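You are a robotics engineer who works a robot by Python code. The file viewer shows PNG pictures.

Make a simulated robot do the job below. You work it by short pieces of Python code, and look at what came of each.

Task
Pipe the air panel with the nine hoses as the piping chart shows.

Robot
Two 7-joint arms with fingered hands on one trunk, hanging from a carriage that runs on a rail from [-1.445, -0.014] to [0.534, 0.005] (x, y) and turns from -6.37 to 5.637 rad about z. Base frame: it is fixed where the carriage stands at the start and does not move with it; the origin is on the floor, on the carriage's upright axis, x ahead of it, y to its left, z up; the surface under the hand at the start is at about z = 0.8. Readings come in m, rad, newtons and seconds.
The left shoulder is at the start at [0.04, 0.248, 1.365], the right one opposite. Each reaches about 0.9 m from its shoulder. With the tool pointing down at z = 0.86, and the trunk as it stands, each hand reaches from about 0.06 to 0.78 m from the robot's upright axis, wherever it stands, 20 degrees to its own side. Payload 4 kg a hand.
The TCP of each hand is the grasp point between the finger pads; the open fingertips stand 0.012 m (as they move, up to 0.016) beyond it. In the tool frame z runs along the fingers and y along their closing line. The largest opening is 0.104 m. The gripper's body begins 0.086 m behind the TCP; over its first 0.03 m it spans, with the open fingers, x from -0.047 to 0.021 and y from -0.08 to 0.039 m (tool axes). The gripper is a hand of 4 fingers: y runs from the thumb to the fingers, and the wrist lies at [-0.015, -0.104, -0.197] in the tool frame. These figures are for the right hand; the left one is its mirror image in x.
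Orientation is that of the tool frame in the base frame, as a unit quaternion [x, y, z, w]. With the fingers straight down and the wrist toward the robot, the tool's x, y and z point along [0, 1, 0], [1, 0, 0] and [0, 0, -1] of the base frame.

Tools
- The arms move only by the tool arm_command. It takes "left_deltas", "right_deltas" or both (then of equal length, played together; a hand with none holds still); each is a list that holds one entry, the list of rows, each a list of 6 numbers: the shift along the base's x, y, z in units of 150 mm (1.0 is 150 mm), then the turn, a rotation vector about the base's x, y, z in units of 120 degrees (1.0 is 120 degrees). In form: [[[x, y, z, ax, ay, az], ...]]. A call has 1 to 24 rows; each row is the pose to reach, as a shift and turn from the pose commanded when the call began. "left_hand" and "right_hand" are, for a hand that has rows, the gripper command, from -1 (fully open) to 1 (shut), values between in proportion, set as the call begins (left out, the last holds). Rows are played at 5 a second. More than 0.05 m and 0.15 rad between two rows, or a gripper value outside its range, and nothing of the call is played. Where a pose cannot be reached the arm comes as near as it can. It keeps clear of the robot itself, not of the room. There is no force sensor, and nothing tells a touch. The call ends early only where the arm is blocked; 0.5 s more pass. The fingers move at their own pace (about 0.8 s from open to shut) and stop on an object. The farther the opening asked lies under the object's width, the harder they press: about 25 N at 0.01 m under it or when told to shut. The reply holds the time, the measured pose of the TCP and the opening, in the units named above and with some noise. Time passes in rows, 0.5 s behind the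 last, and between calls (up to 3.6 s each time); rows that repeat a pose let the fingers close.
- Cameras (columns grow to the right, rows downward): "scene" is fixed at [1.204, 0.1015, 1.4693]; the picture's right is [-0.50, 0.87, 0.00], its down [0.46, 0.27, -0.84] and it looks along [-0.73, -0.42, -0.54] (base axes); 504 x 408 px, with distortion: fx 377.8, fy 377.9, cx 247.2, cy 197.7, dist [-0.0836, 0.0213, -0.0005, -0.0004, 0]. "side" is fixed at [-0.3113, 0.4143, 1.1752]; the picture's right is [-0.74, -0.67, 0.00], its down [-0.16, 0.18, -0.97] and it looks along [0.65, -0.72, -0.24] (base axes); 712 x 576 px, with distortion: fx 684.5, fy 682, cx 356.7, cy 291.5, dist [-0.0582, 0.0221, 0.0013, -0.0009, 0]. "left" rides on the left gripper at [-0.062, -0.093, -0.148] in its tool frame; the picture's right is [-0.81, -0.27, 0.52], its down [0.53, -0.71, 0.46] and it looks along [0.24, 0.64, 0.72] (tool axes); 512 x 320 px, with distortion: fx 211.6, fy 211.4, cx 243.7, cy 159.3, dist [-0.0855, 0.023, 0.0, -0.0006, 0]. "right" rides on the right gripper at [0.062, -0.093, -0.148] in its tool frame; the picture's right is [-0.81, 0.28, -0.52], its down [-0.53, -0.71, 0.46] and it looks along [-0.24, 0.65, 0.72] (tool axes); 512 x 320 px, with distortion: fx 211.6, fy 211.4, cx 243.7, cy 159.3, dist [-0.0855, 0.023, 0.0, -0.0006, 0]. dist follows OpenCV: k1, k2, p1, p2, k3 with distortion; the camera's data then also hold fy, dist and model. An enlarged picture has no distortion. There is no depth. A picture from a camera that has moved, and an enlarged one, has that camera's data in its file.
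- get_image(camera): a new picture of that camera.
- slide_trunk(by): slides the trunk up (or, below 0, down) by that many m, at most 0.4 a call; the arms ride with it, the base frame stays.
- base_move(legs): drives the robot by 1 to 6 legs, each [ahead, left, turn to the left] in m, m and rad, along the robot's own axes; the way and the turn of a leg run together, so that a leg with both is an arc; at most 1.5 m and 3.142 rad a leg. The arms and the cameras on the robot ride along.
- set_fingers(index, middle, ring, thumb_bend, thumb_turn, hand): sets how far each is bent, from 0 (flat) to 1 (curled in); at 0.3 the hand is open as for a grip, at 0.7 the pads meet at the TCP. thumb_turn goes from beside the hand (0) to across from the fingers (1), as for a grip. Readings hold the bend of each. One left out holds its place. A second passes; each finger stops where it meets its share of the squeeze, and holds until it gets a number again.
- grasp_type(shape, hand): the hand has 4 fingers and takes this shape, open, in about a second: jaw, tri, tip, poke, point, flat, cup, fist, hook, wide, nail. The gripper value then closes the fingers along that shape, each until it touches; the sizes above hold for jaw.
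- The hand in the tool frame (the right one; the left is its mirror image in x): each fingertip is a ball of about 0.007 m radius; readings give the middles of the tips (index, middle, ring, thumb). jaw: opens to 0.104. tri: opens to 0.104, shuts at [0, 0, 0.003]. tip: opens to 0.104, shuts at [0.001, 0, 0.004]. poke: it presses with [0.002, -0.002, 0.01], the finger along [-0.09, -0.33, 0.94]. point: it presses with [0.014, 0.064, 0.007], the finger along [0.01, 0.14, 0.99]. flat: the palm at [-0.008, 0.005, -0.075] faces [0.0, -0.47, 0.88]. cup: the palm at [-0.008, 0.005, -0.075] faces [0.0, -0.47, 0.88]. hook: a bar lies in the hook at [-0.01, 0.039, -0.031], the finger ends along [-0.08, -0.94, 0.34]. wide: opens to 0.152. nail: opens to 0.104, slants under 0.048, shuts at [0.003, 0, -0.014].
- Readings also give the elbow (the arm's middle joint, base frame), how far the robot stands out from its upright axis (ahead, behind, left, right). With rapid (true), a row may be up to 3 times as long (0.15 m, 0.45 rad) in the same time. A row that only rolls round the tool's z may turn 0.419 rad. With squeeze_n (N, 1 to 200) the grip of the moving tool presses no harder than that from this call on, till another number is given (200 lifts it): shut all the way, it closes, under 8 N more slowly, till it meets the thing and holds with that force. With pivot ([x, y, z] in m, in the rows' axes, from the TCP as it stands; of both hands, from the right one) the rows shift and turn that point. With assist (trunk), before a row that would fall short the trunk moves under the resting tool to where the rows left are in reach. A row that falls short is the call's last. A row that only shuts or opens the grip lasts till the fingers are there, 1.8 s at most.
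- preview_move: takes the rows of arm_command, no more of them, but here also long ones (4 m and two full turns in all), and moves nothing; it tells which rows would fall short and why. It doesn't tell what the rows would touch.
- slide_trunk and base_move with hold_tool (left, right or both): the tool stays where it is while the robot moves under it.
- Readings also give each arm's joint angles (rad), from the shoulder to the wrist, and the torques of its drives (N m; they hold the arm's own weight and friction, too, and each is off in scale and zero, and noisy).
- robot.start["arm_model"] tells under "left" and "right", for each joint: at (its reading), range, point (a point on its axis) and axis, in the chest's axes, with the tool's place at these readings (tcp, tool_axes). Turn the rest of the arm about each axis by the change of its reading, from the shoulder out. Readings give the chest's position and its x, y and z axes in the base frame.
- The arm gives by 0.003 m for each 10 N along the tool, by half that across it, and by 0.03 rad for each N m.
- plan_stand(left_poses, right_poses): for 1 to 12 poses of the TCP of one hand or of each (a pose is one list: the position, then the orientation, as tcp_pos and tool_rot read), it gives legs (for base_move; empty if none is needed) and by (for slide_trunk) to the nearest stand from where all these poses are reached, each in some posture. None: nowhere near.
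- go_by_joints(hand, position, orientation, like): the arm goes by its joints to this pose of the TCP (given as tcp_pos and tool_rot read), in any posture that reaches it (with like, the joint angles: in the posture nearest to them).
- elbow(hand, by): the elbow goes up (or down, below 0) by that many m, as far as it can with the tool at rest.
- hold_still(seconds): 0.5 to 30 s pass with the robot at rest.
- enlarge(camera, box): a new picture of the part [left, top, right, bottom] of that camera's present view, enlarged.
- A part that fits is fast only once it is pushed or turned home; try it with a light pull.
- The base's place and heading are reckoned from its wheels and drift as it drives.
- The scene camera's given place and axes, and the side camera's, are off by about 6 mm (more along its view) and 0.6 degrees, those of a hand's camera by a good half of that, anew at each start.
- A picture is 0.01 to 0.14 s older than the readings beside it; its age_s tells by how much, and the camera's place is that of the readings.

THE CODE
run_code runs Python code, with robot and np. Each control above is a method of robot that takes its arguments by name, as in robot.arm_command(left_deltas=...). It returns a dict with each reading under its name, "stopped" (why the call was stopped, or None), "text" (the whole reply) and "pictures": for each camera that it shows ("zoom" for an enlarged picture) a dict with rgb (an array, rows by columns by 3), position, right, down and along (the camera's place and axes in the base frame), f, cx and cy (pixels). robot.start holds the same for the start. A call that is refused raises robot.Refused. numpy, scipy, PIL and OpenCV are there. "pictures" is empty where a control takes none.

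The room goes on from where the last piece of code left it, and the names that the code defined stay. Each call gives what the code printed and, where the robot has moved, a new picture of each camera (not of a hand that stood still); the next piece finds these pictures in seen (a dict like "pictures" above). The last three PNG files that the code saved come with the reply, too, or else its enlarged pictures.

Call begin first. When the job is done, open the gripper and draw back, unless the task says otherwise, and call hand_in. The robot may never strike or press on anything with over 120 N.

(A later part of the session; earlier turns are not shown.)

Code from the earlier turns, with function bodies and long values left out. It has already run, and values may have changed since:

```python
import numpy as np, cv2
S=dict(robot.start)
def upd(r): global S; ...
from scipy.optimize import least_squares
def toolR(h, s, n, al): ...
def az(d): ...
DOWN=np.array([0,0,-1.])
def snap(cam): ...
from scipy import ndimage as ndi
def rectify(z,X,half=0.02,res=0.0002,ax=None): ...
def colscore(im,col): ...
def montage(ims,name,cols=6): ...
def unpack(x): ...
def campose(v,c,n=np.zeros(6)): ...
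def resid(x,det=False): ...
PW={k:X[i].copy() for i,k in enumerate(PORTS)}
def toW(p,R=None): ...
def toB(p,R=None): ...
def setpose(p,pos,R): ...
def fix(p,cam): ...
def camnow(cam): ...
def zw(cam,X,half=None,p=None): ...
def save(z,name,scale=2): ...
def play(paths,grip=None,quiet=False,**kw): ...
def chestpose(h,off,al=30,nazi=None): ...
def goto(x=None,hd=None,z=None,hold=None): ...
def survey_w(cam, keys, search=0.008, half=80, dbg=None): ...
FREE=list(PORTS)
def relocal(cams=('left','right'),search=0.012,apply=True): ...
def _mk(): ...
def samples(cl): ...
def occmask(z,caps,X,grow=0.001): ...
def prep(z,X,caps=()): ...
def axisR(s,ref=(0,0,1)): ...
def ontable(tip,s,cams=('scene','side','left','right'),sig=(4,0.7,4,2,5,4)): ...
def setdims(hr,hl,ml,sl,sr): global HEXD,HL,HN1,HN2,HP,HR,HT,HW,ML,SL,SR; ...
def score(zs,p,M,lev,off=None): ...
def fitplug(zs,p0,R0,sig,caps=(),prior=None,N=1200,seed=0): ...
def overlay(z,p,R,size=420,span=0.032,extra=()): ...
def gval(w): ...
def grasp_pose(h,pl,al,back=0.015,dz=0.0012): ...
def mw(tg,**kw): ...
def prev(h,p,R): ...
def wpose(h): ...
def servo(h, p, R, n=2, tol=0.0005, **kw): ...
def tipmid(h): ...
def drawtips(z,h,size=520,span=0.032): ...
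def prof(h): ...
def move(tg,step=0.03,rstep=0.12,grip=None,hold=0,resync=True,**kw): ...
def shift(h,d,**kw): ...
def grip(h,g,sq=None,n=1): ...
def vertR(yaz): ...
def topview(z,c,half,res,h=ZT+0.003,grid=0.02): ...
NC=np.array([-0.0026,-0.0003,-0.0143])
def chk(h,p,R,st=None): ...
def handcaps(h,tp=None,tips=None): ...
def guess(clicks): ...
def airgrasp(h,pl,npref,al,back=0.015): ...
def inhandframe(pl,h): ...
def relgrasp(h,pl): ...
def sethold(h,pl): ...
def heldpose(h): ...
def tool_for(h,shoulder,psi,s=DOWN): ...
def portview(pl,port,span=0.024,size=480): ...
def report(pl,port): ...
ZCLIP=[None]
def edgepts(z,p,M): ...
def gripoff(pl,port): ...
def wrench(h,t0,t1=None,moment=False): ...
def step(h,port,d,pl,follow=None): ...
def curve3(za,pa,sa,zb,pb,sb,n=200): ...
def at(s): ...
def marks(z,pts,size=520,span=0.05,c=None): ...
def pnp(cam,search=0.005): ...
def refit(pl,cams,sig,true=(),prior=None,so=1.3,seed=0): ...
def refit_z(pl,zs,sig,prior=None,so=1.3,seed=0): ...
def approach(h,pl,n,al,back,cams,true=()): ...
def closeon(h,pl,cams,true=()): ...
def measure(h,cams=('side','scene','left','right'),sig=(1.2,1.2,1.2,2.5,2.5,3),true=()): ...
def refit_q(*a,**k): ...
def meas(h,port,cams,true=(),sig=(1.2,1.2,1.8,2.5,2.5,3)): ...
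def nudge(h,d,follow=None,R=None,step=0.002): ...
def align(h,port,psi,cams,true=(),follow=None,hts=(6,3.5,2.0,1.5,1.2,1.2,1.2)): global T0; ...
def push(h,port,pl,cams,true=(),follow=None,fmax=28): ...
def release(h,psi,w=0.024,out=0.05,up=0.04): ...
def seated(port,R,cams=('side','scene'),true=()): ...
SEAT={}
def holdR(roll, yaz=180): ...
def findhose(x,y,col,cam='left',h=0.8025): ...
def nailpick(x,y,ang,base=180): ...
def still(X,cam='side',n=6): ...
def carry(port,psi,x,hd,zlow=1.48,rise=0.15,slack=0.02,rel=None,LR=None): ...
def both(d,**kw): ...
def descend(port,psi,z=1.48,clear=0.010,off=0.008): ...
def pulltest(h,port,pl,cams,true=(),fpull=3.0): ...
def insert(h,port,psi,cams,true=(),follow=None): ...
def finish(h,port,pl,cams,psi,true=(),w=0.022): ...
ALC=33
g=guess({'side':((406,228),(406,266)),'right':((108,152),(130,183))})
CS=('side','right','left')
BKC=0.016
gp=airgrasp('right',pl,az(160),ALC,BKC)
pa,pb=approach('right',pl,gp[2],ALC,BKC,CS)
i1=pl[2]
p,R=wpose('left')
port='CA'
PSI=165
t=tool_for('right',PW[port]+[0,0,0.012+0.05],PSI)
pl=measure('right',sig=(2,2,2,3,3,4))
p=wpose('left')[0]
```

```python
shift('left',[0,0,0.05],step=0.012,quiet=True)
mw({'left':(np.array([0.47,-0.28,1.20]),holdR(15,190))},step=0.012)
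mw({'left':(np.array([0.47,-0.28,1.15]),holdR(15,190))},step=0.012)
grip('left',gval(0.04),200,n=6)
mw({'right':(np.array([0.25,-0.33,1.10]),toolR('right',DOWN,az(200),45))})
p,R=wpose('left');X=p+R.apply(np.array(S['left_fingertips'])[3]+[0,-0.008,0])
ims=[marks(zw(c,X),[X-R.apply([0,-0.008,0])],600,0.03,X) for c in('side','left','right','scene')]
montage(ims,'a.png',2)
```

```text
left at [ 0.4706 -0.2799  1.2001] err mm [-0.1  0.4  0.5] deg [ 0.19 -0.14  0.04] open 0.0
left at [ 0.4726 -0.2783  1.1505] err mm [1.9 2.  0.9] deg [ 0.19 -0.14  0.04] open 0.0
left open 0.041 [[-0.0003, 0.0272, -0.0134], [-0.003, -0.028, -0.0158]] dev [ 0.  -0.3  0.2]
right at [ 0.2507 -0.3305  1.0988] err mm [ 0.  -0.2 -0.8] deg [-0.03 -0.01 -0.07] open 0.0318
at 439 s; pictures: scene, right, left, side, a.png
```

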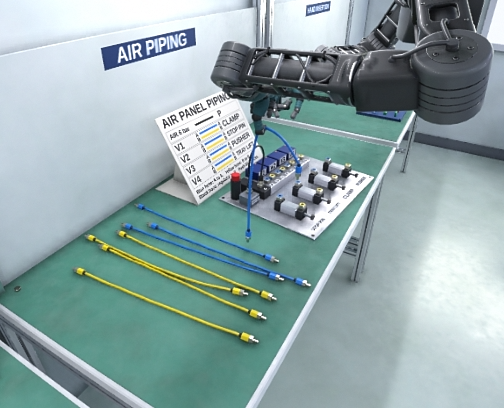

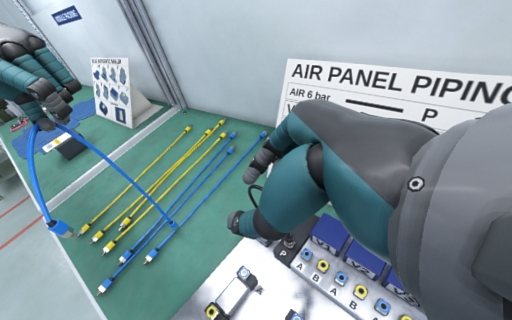

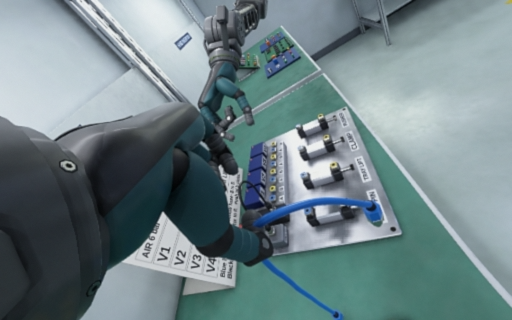

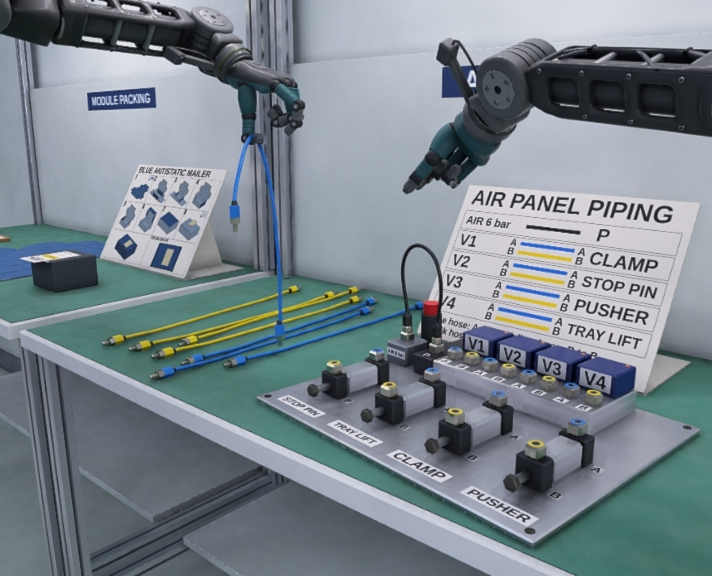

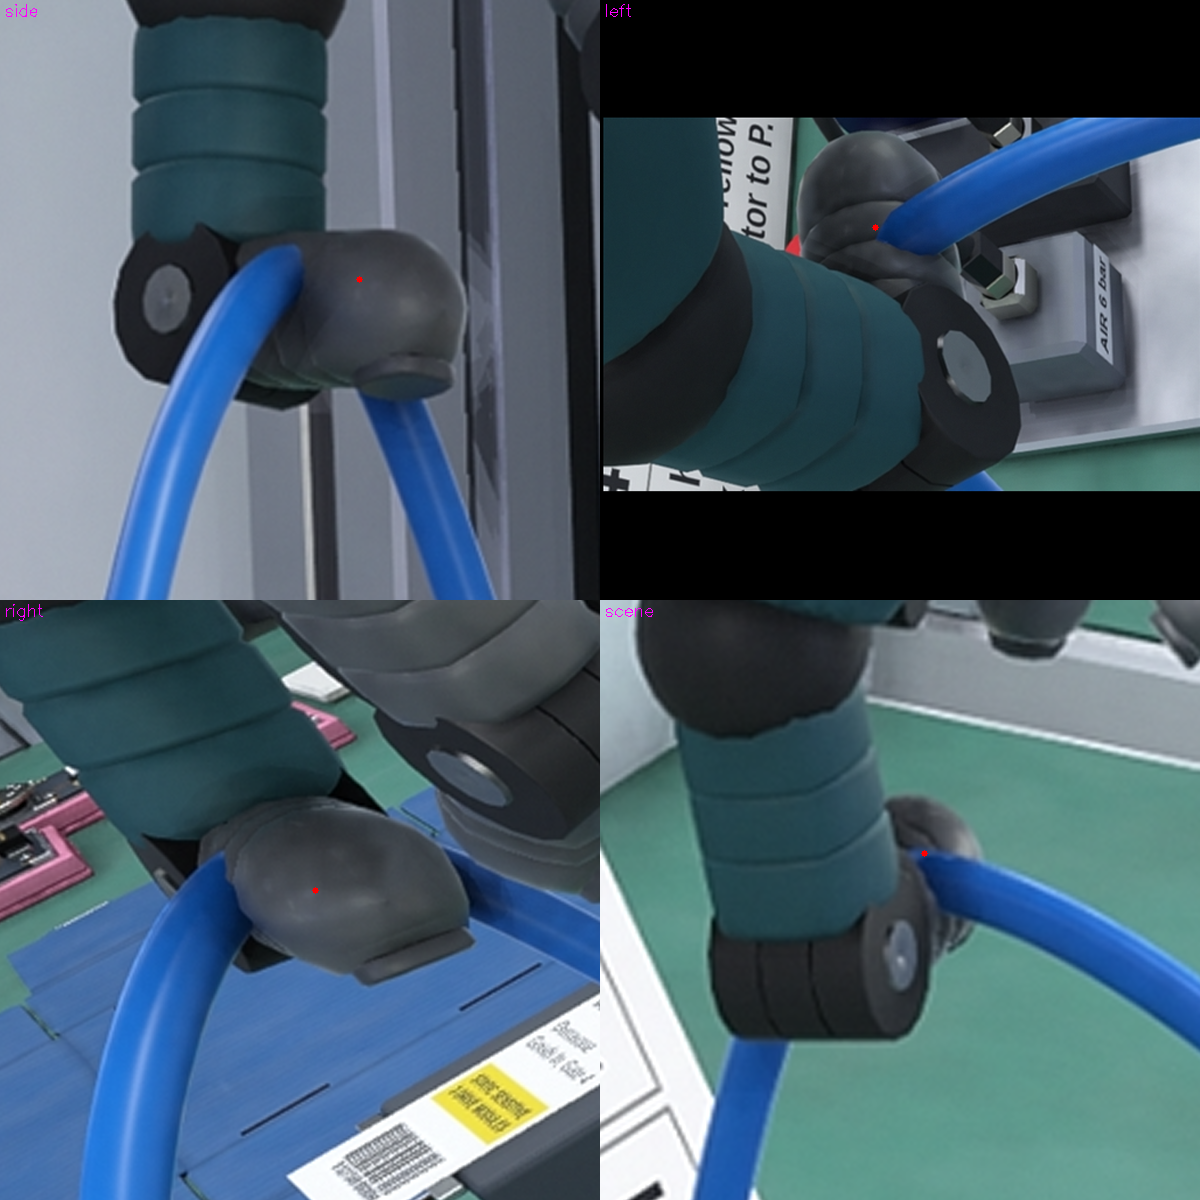

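```python
mw({'left':(np.array([0.465,-0.50,1.15]),holdR(0,180))},step=0.015)
mw({'left':(np.array([0.455,-0.46,1.09]),holdR(0,180))},step=0.012)
mw({'left':(np.array([0.45,-0.30,0.90]),holdR(0,180))},step=0.012)
upd(robot.grasp_type(shape='tip',hand='left'));upd(robot.hold_still(seconds=2))
p,R=wpose('left');X=p+R.apply(np.array(S['left_fingertips'])[3]+[0,-0.004,-0.004])
ims=[marks(zw(c,X),[X],500,0.04,X) for c in('side','left','scene')]
montage(ims,'a.png',3)
```

```text
left at [ 0.4655 -0.5022  1.1507] err mm [-0.2 -1.9  1.1] deg [-0.    0.32 -0.49] open 0.041
left at [ 0.4549 -0.4598  1.0893] err mm [-0.8  0.5 -0.3] deg [-0.08  0.24  0.16] open 0.0413
left at [ 0.4497 -0.3001  0.9002] err mm [-1.   0.2  0.6] deg [ 0.   -0.16  0.16] open 0.041
at 457 s; pictures: scene, left, side, a.png
```

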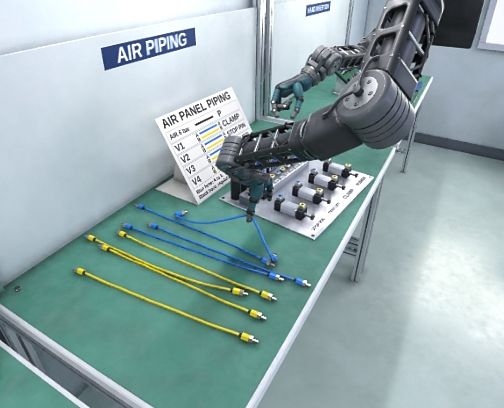

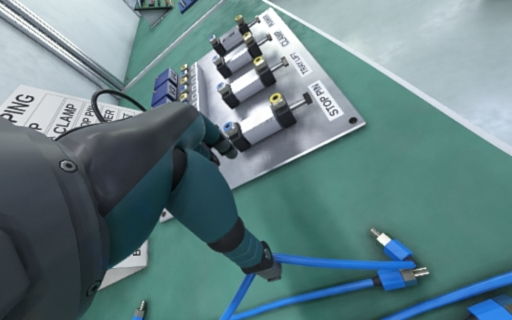

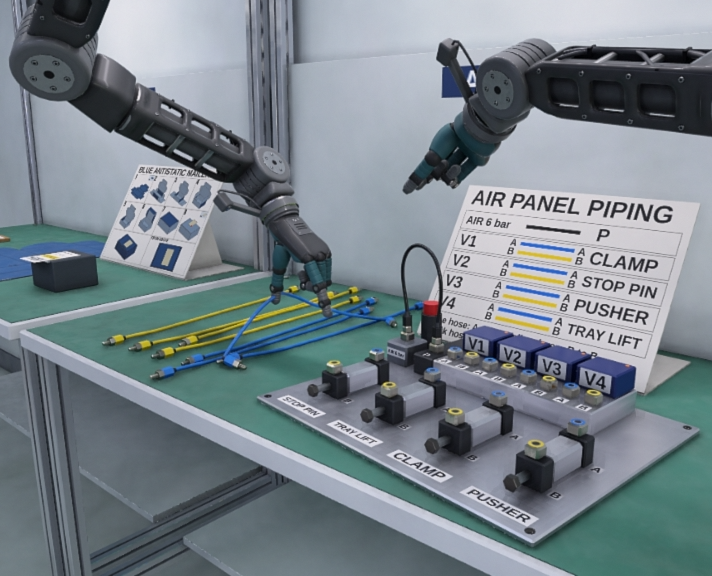

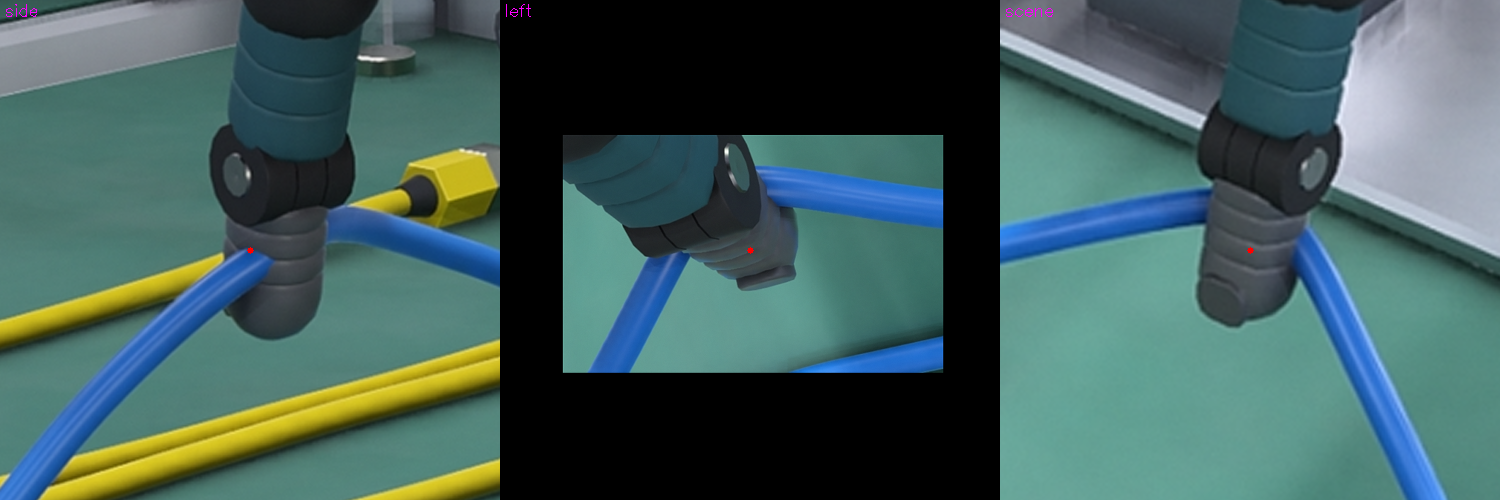

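```python
mw({'right':(np.array([0.20,-0.33,1.08]),toolR('right',DOWN,az(200),30))})
goto(0.28,-85,1.50)
mw({'left':(np.array([0.50,-0.34,1.10]),holdR(0,180))},step=0.012)
mw({'left':(np.array([0.50,-0.27,1.25]),holdR(0,180))},step=0.012,hold=3)
upd(robot.hold_still(seconds=12));print(S['left_joint angles'])
```

```text
right at [ 0.2003 -0.3319  1.0805] err mm [-0.4 -1.6  0.9] deg [ 0.22  0.16 -0.03] open 0.0318
stand [  0.2795 -85.0722   1.4983] [0.2786, 0.0013, -1.487]
left at [ 0.4996 -0.3396  1.0989] err mm [-1.1  0.7 -0.7] deg [ 0.   -0.16  0.16] open 0.0907
left at [ 0.5022 -0.27    1.2507] err mm [1.5 0.3 1.1] deg [-0.08  0.24 -0.33] open 0.0907
[0.105, 1.314, -0.237, 2.461, 1.761, -1.215, -0.799]
at 483 s; pictures: scene, right, left, side
```

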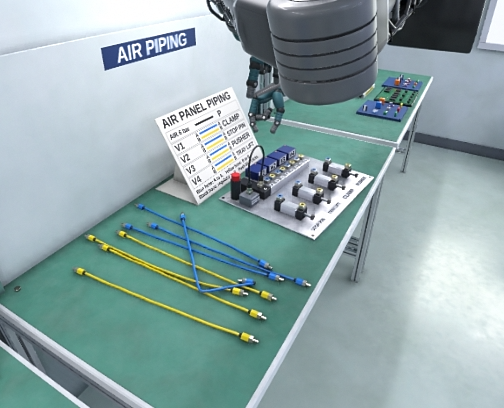

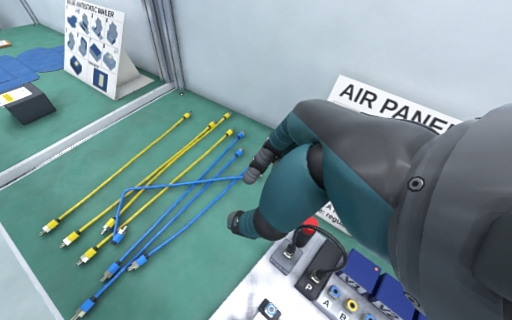

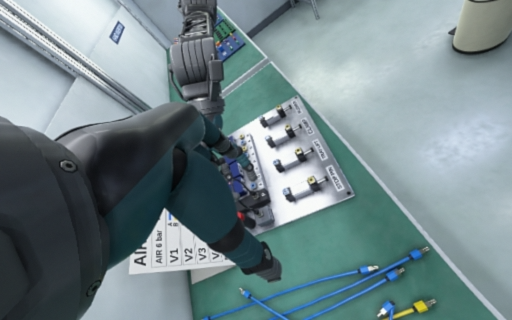

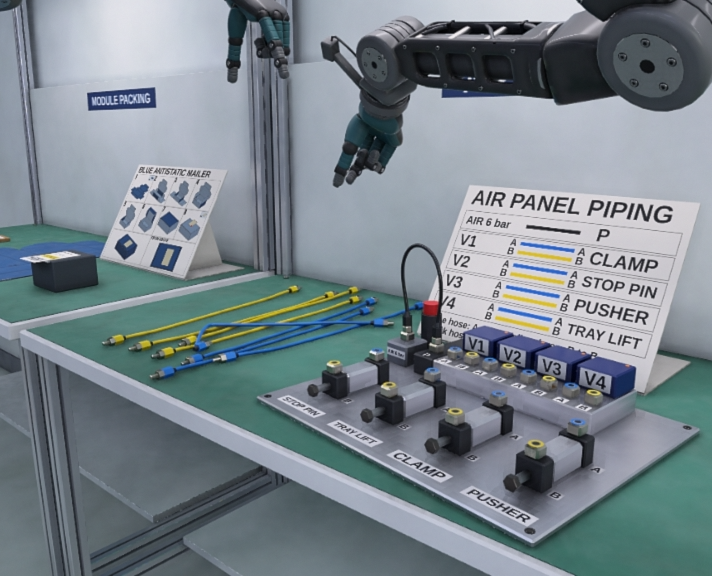

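```python
c=np.array([0.62,-0.38,0.8])
save(zw('scene',c,half=100),'a.png',2)
save(zw('side',c,half=130),'b.png',1.5)
save(zw('right',c,half=120),'c.png',2)
```

```text
at 487 s; pictures: a.png, b.png, c.png
```

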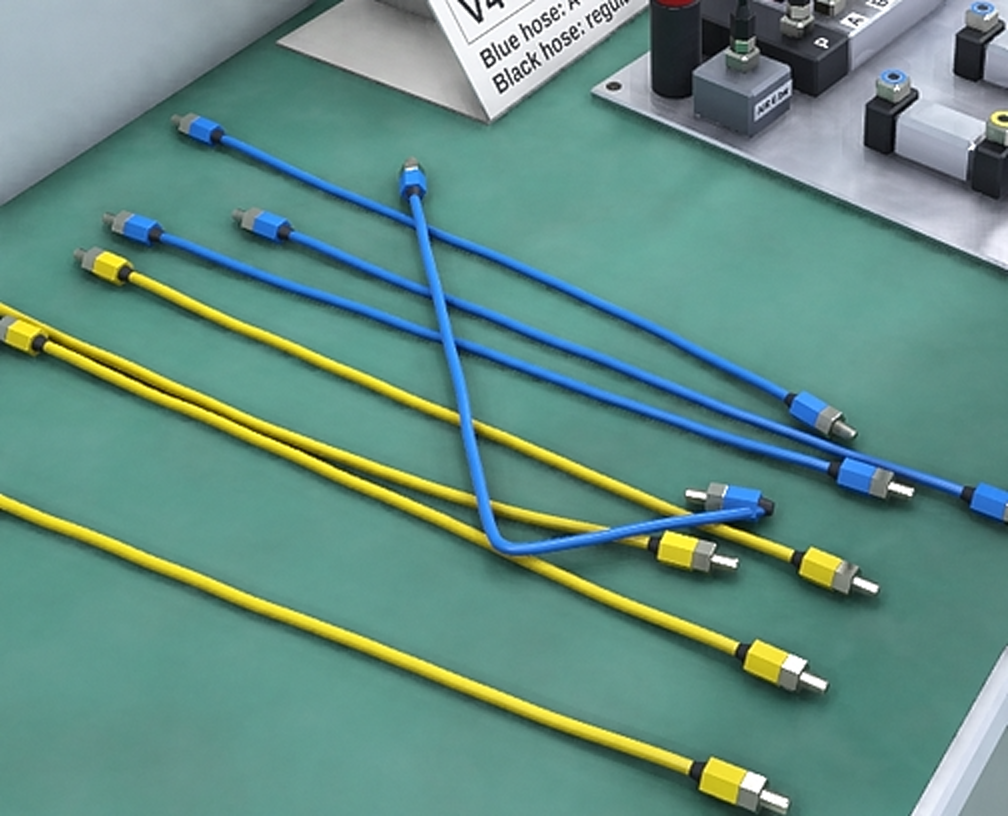

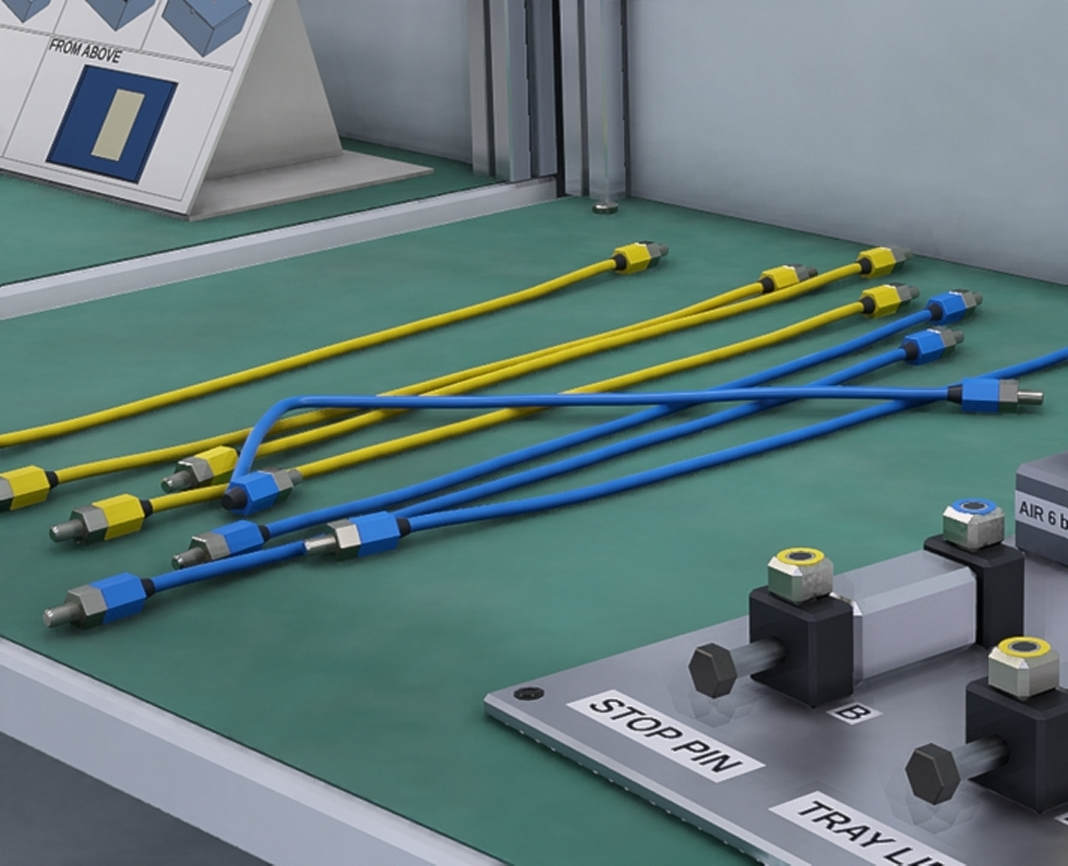

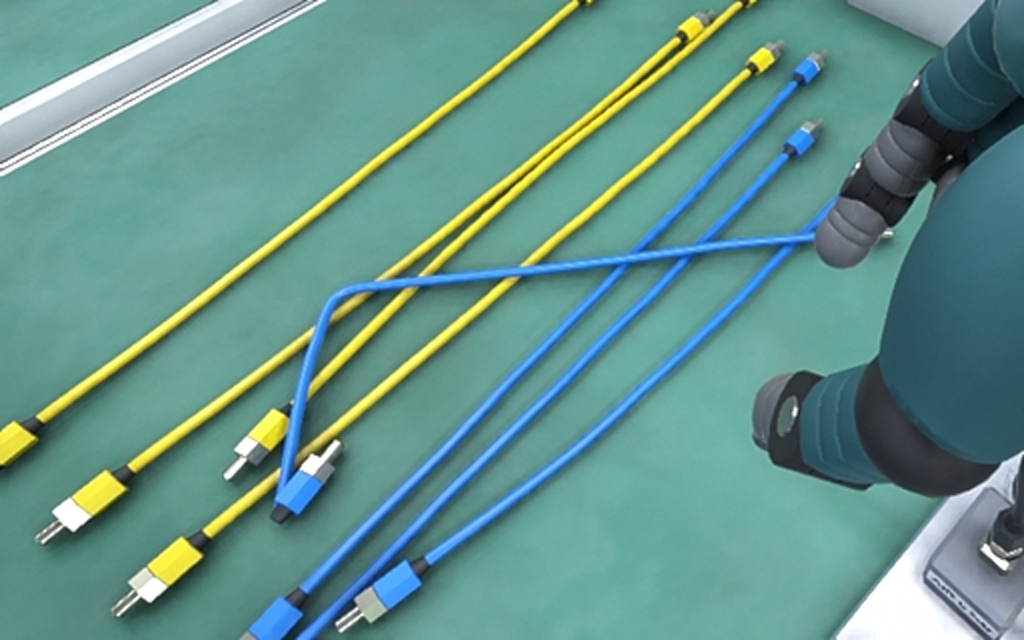

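```python
c=np.array([0.62,-0.36,0.8])
mw({'left':(np.array([0.66,-0.42,1.05]),vertR(200))},grip={'left':gval(0.03)})
a=topview(zw('right',c,half=130),c,0.2,0.0005,h=0.8085,grid=0.05)
upd(robot.hold_still(seconds=30))
b=topview(zw('right',c,half=130),c,0.2,0.0005,h=0.8085,grid=0.05)
montage([a,b],'a.png',2)
```

```text
left at [ 0.6571 -0.4205  1.0512] err mm [-3.6 -0.2  1.6] deg [ 0.19 -0.13 -0.05] open 0.0307
at 521 s; pictures: scene, left, side, a.png
```

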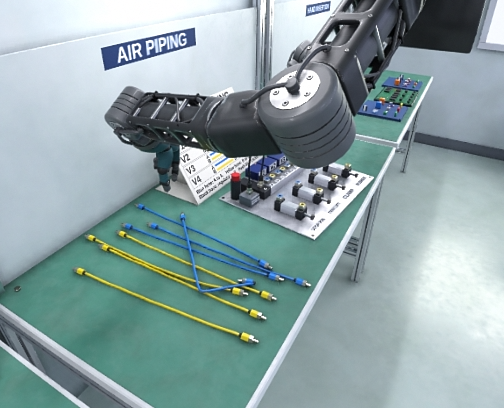

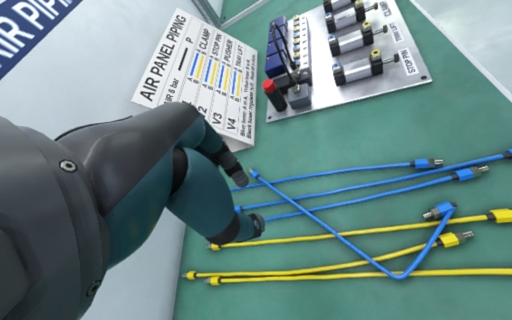

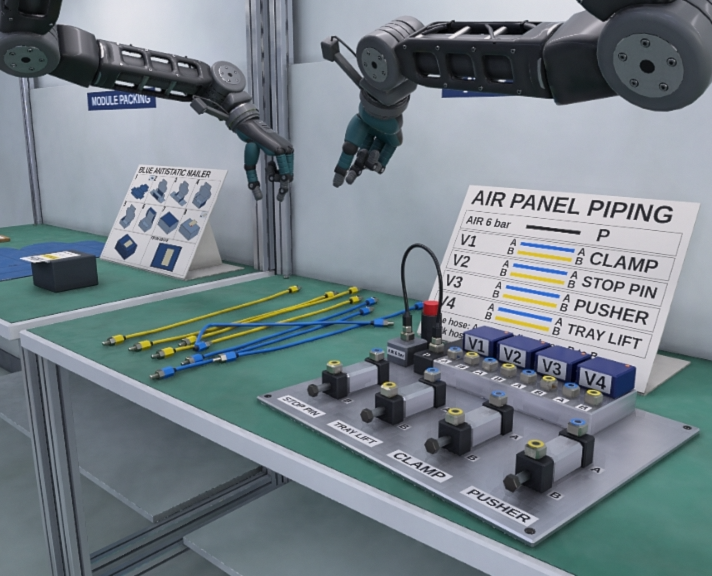

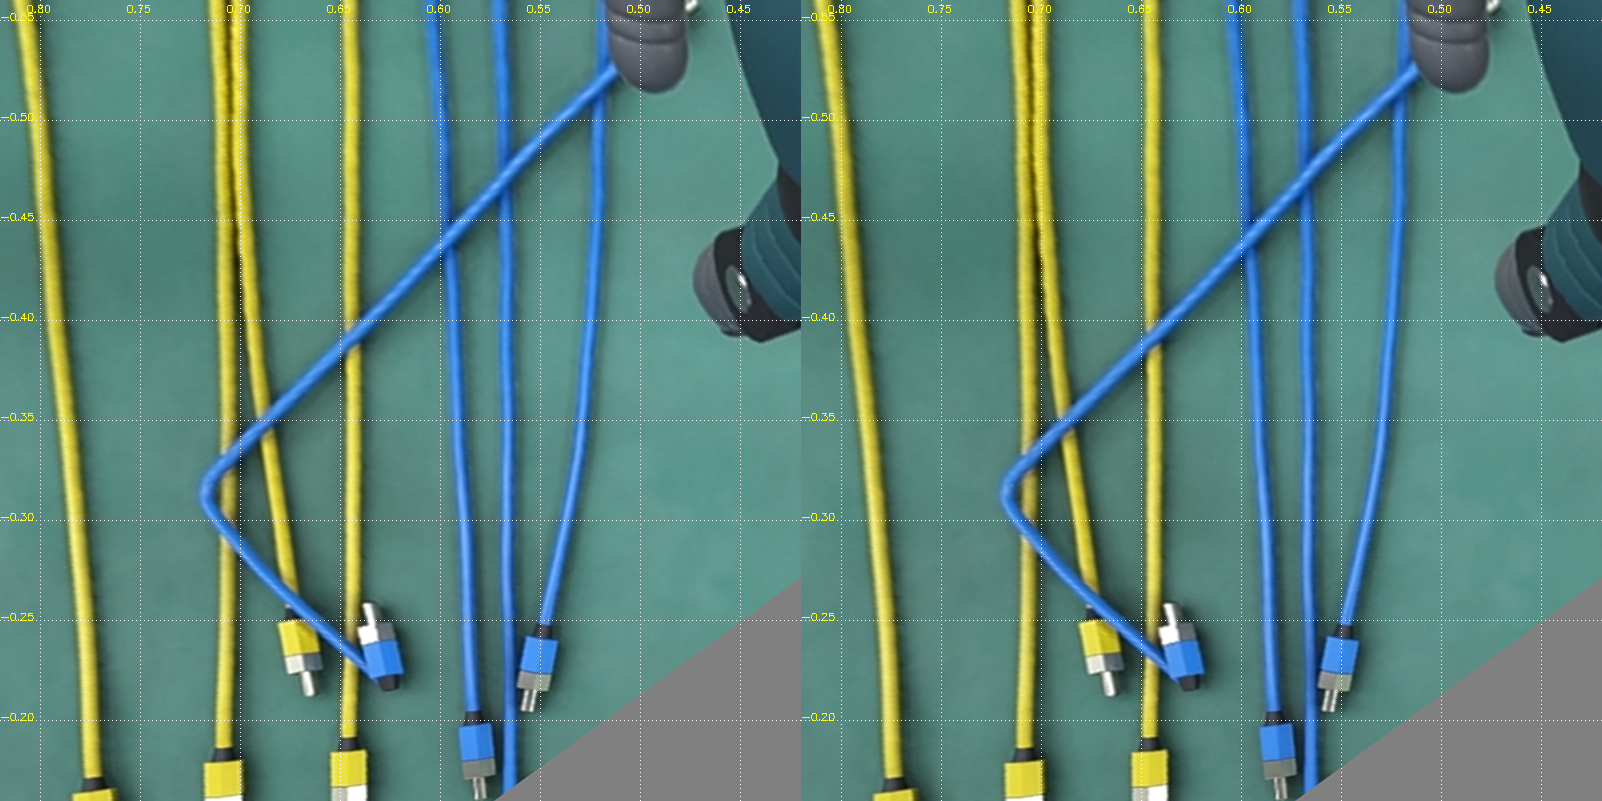

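```python
def hose3d(X,t,col,cams,half=0.012,dbg=None):
    t=np.array(t,float);t/=np.linalg.norm(t);A=[];b=[]
    for c in cams:
        z=zw(c,X);v=X-z['position'];v/=np.linalg.norm(v);e=np.cross(t,v);e/=np.linalg.norm(e)
        im,g=rectify(z,X,half,0.0002,ax=(e,t));sc=colscore(im,col)>0.25;pts=[]
        for j in range(0,len(g),4):
            lab,n=ndi.label(sc[j]);runs=[g[lab==k].mean() for k in range(1,n+1) if 18<(lab==k).sum()<45]
            if runs: pts.append((g[j],min(runs,key=abs)))
        if dbg is not None: dbg.append(cv2.resize(im,None,fx=2.5,fy=2.5))
        if len(pts)<6: print(c,'no hose');continue
        pts=np.array(pts);o=least_squares(lambda a:a[0]+a[1]*pts[:,0]-pts[:,1],[0,0],loss='soft_l1',f_scale=3e-4).x;A.append(e);b.append(o)
    A=np.array(A+[t]);b=np.array(b+[[0,0]]);s=np.linalg.lstsq(A,b,rcond=None)[0];t2=t+s[:,1];t2/=np.linalg.norm(t2)
    print('hose',X+s[:,0],t2,np.round((A@s-b)[:,0]*1e3,1));return X+s[:,0],t2
dbg=[]
X,t=hose3d(np.array([0.698,-0.286,0.809]),(-0.67,0.74,0),'A',('left','right','side','scene'),dbg=dbg)
montage(dbg,'a.png',4)
yaz=np.degrees(np.arctan2(t[1],t[0]))+90;print(yaz)
chk('left',X,vertR(yaz));chk('left',X,vertR(yaz),(0.42,-85,1.45))
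```

```text
hose [ 0.6965 -0.2874  0.8111] [-0.664   0.7477  0.0092] [-0.4  0.8 -0.5  0.1 -0. ]
221.60888329588883
left [-0.24  0.56 -0.08  1.2   1.46 -0.83 -1.61] err 0.0 margin 0.91 elbow [0.7  0.04 1.23]
left [-0.09  0.93 -0.81  1.65  1.12 -0.35 -0.68] err 0.0 margin 0.86 elbow [0.92 0.01 1.24]
at 521 s; pictures: a.png
```

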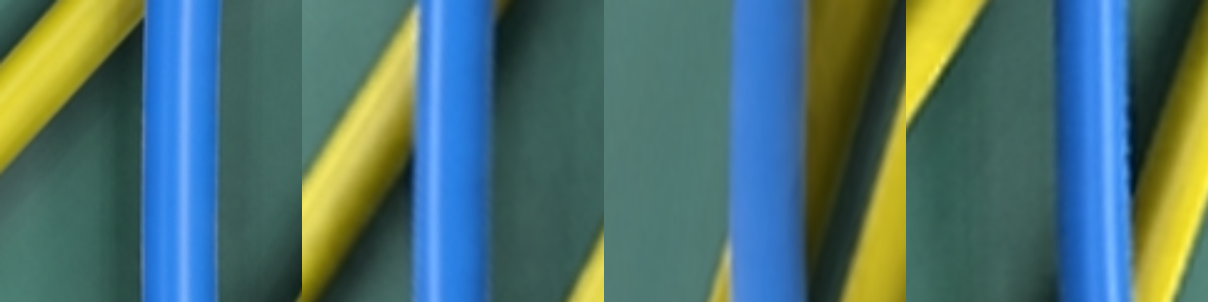

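```python
import inspect, time
a=snap('scene');b=snap('side');c=snap('left')
save(a,'a.png',3);save(b,'b.png',2);save(c,'c.png',3)
print(S['text'][:1500])
```

```text
time: 521.5
left_tcp_pos: [0.657, -0.4208, 1.0512]
left_tool_rot: [0.82, -0.572, 0.0, -0.001]
left_opening: 0.0307
left_shape: tip
left_bend: [0.58, 0.93, 0.95, 0.57, 1.0]
left_fingertips: [[-0.0001, 0.021, 0.0047], [0.0087, -0.0037, -0.0466], [0.0249, -0.0067, -0.0547], [-0.0007, -0.0235, 0.0039]]
left_joint angles: [0.183, 0.979, -0.421, 1.609, 1.583, -1.14, -1.218]
left_joint torques: [9.49, 10.54, 8.03, 4.22, 0.69, 0.09, 0.1]
left_elbow: [0.7977, -0.0574, 1.3157]
right_tcp_pos: [0.3803, -0.3301, 1.1002]
right_tool_rot: [0.952, 0.166, 0.254, -0.046]
right_opening: 0.0318
right_shape: tip
right_bend: [0.58, 0.93, 0.95, 0.57, 1.0]
right_fingertips: [[-0.0007, 0.0221, 0.0039], [-0.0086, -0.0037, -0.0466], [-0.0254, -0.0077, -0.0545], [-0.0015, -0.0233, 0.0025]]
right_joint angles: [0.504, 0.597, -1.316, 2.149, 0.183, -0.991, 1.417]
right_joint torques: [9.39, -0.13, 5.45, 5.49, -0.4, 0.61, -0.13]
right_elbow: [-0.1098, -0.2178, 1.253]
trunk travel left (down, up): [-0.622, 0.141]
robot x, y, heading: [0.2818, 0.0038, -1.487]
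stands out: [0.507, 0.094, 0.587, 0.476]
chest position: [0.28, 0.0024, 1.5003]
chest axes: [[0.0858, -0.9963, 0.0], [0.9963, 0.0858, 0.0], [0.0, 0.0, 1.0]]
at 521 s; pictures: a.png, b.png, c.png
```

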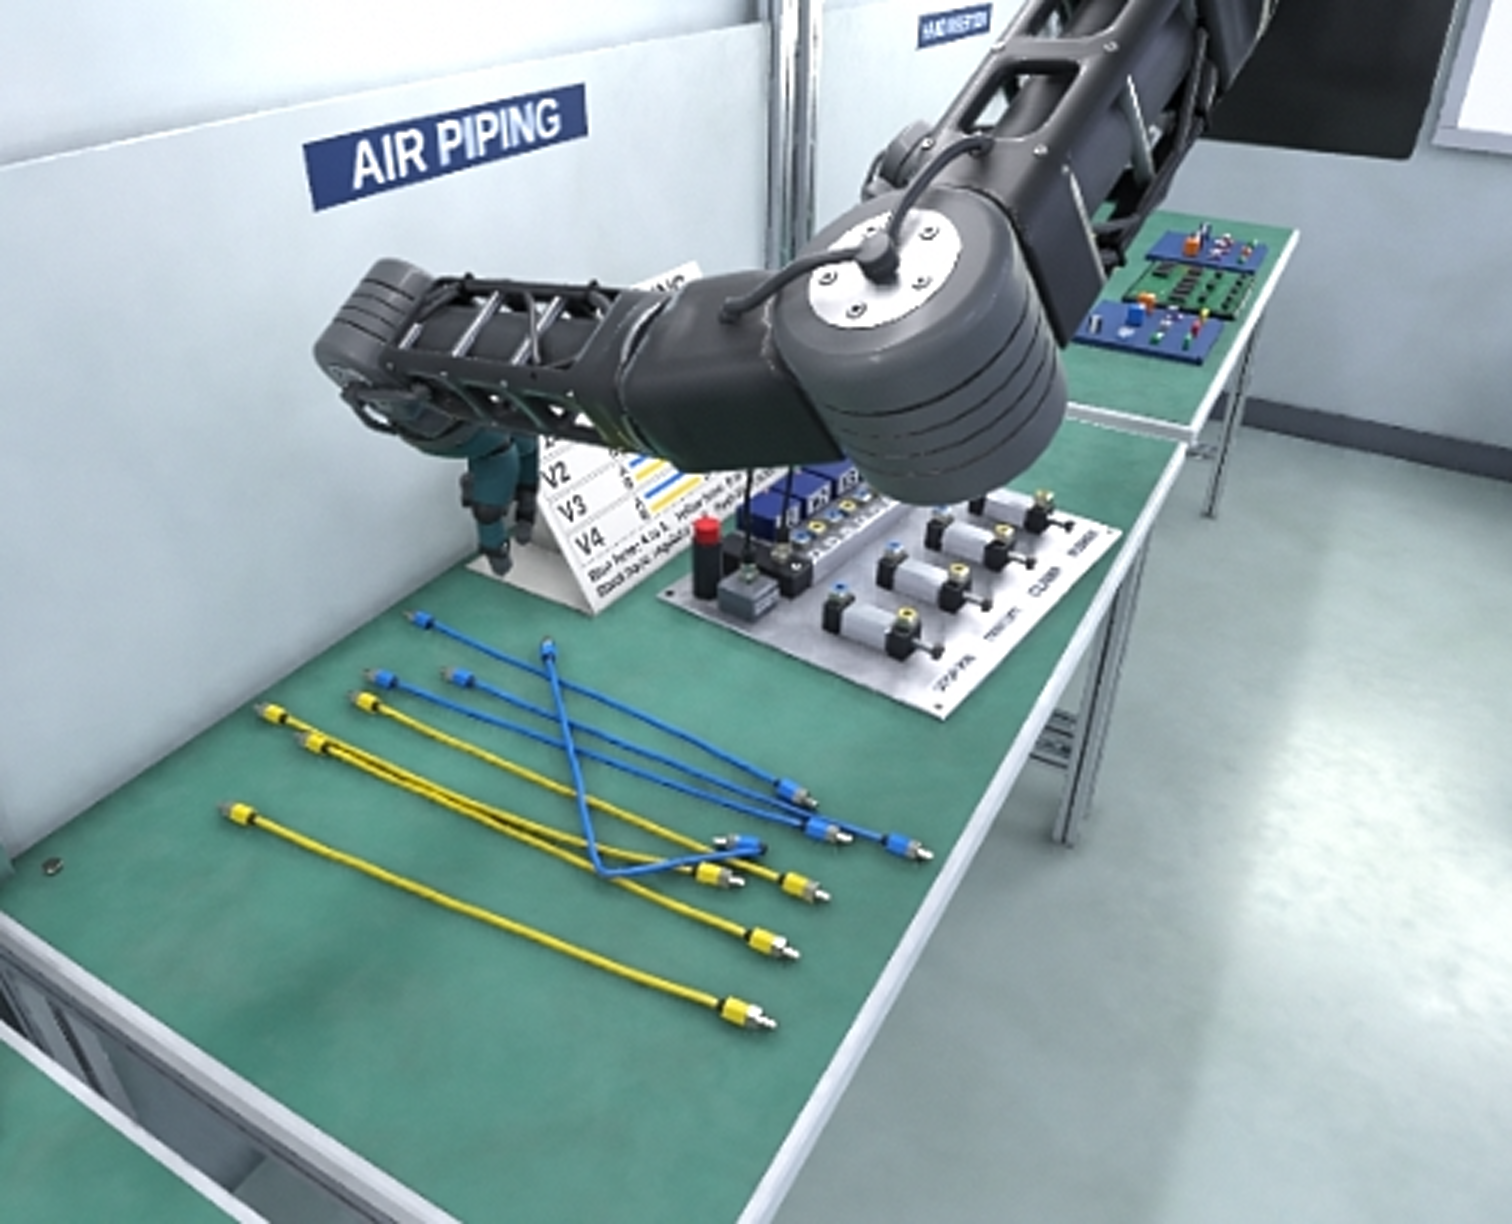

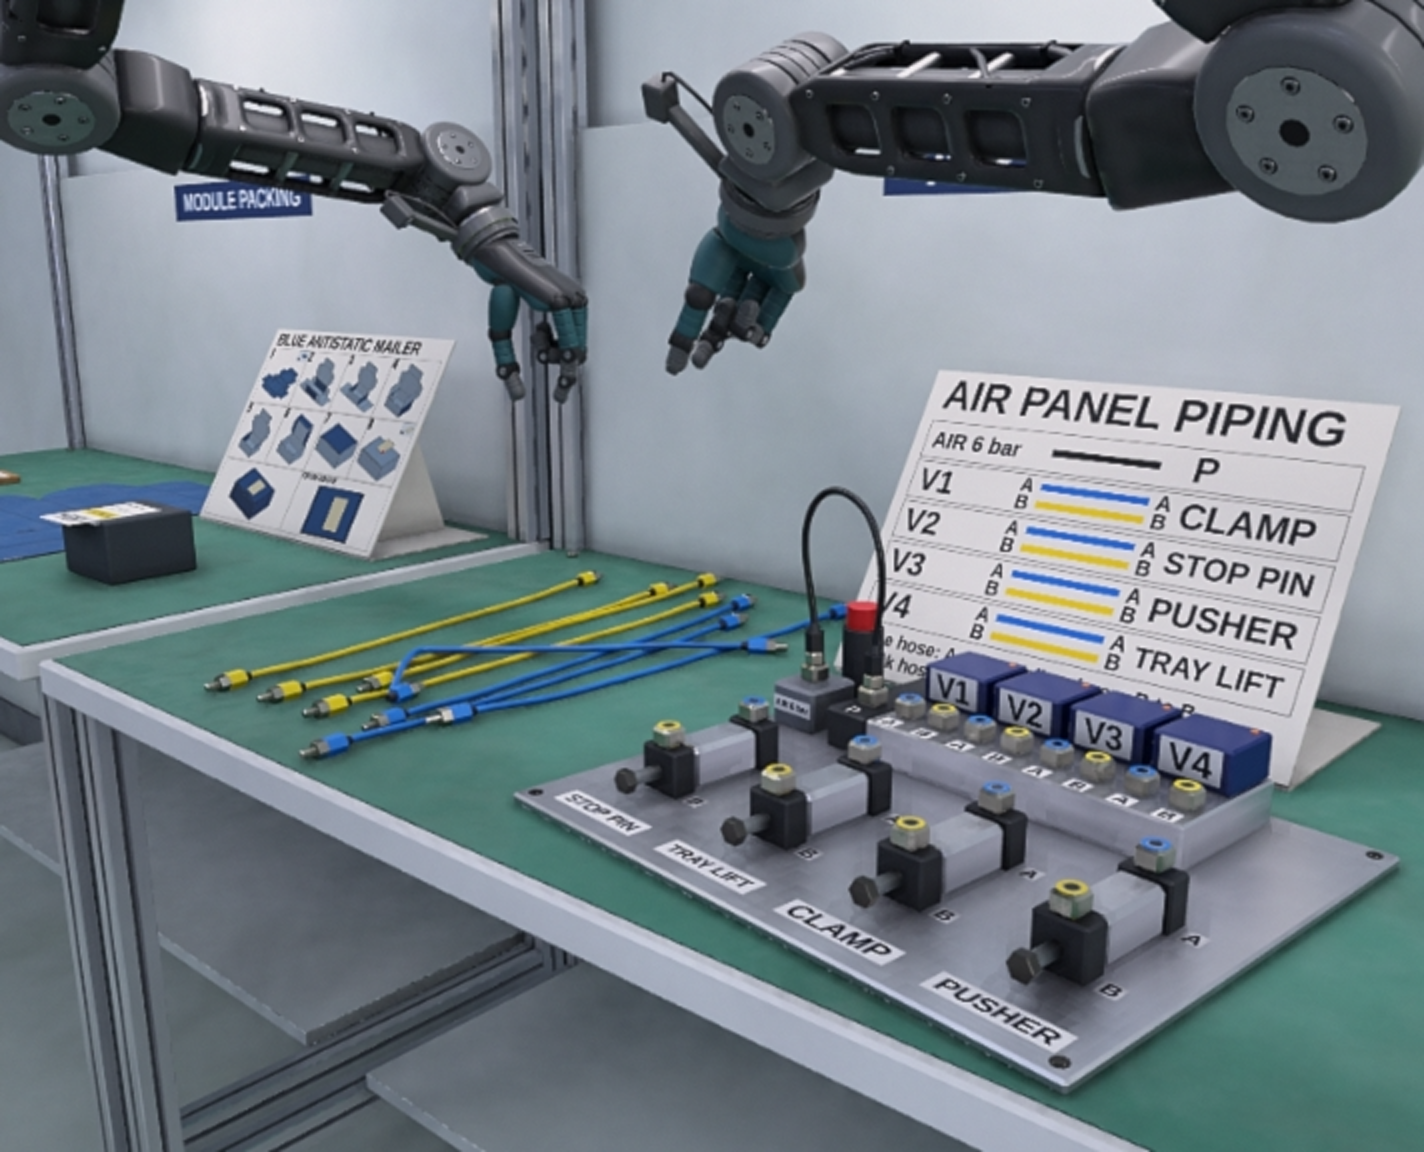

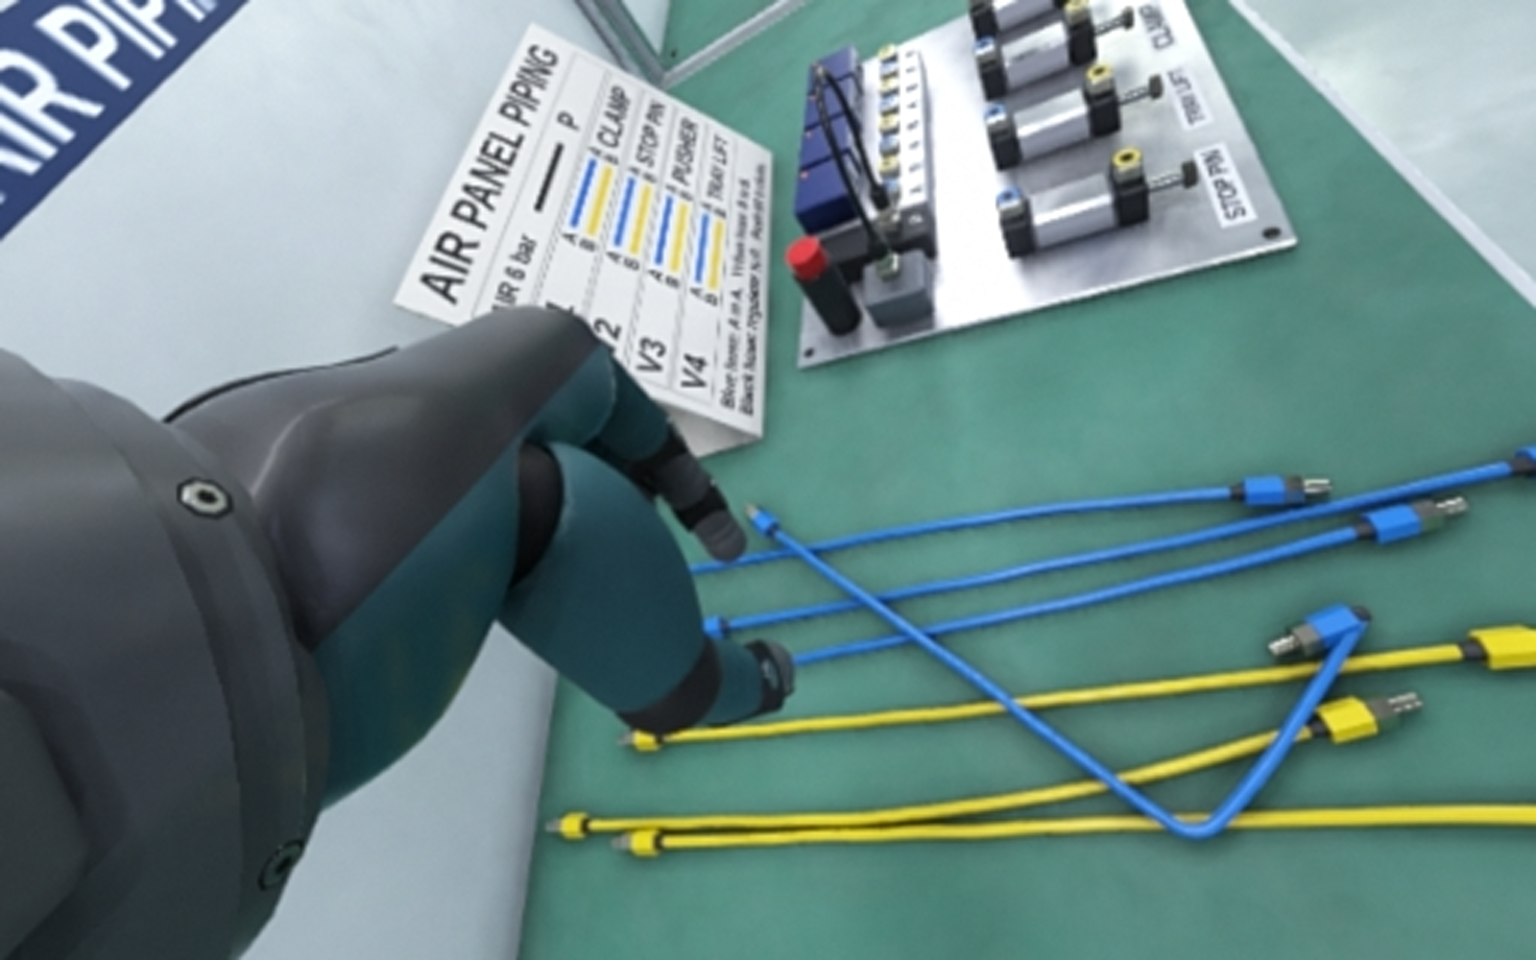

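```python
print(NC)
upd(robot.grasp_type(shape='nail',hand='left'));grip('left',gval(0.018),n=6)
X=np.array([0.6965,-0.2874,0.8111]);t=np.array([-0.664,0.748,0]);R=vertR(221.6)
G=X+[0,0,0.0055];p=G-R.apply(NC)
mw({'left':(p+[0,0,0.08],R)},step=0.03,quiet=True)
mw({'left':(p+[0,0,0.02],R)},step=0.015,hold=1)
dbg=[];X,t=hose3d(X,t,'A',('left','scene','side'),dbg=dbg)
ims=[marks(zw(c,X),[X],span=0.04) for c in('left','scene','side')]
montage(ims,'a.png',3)
```

```text
[-0.0026 -0.0003 -0.0143]
left open 0.0171 [[-0.0028, 0.0154, -0.0137], [-0.0035, -0.0171, -0.0149]] dev [0. 0. 0.]
left at [ 0.6989 -0.2903  0.8187] err mm [ 0.2 -0.5 -3.2] deg [ 0.21 -0.09 -0.02] open 0.0172
hose [ 0.6961 -0.2878  0.8109] [-0.6656  0.7457  0.0297] [-0.5  0.4  0.1 -0. ]
at 529 s; pictures: scene, left, side, a.png
```

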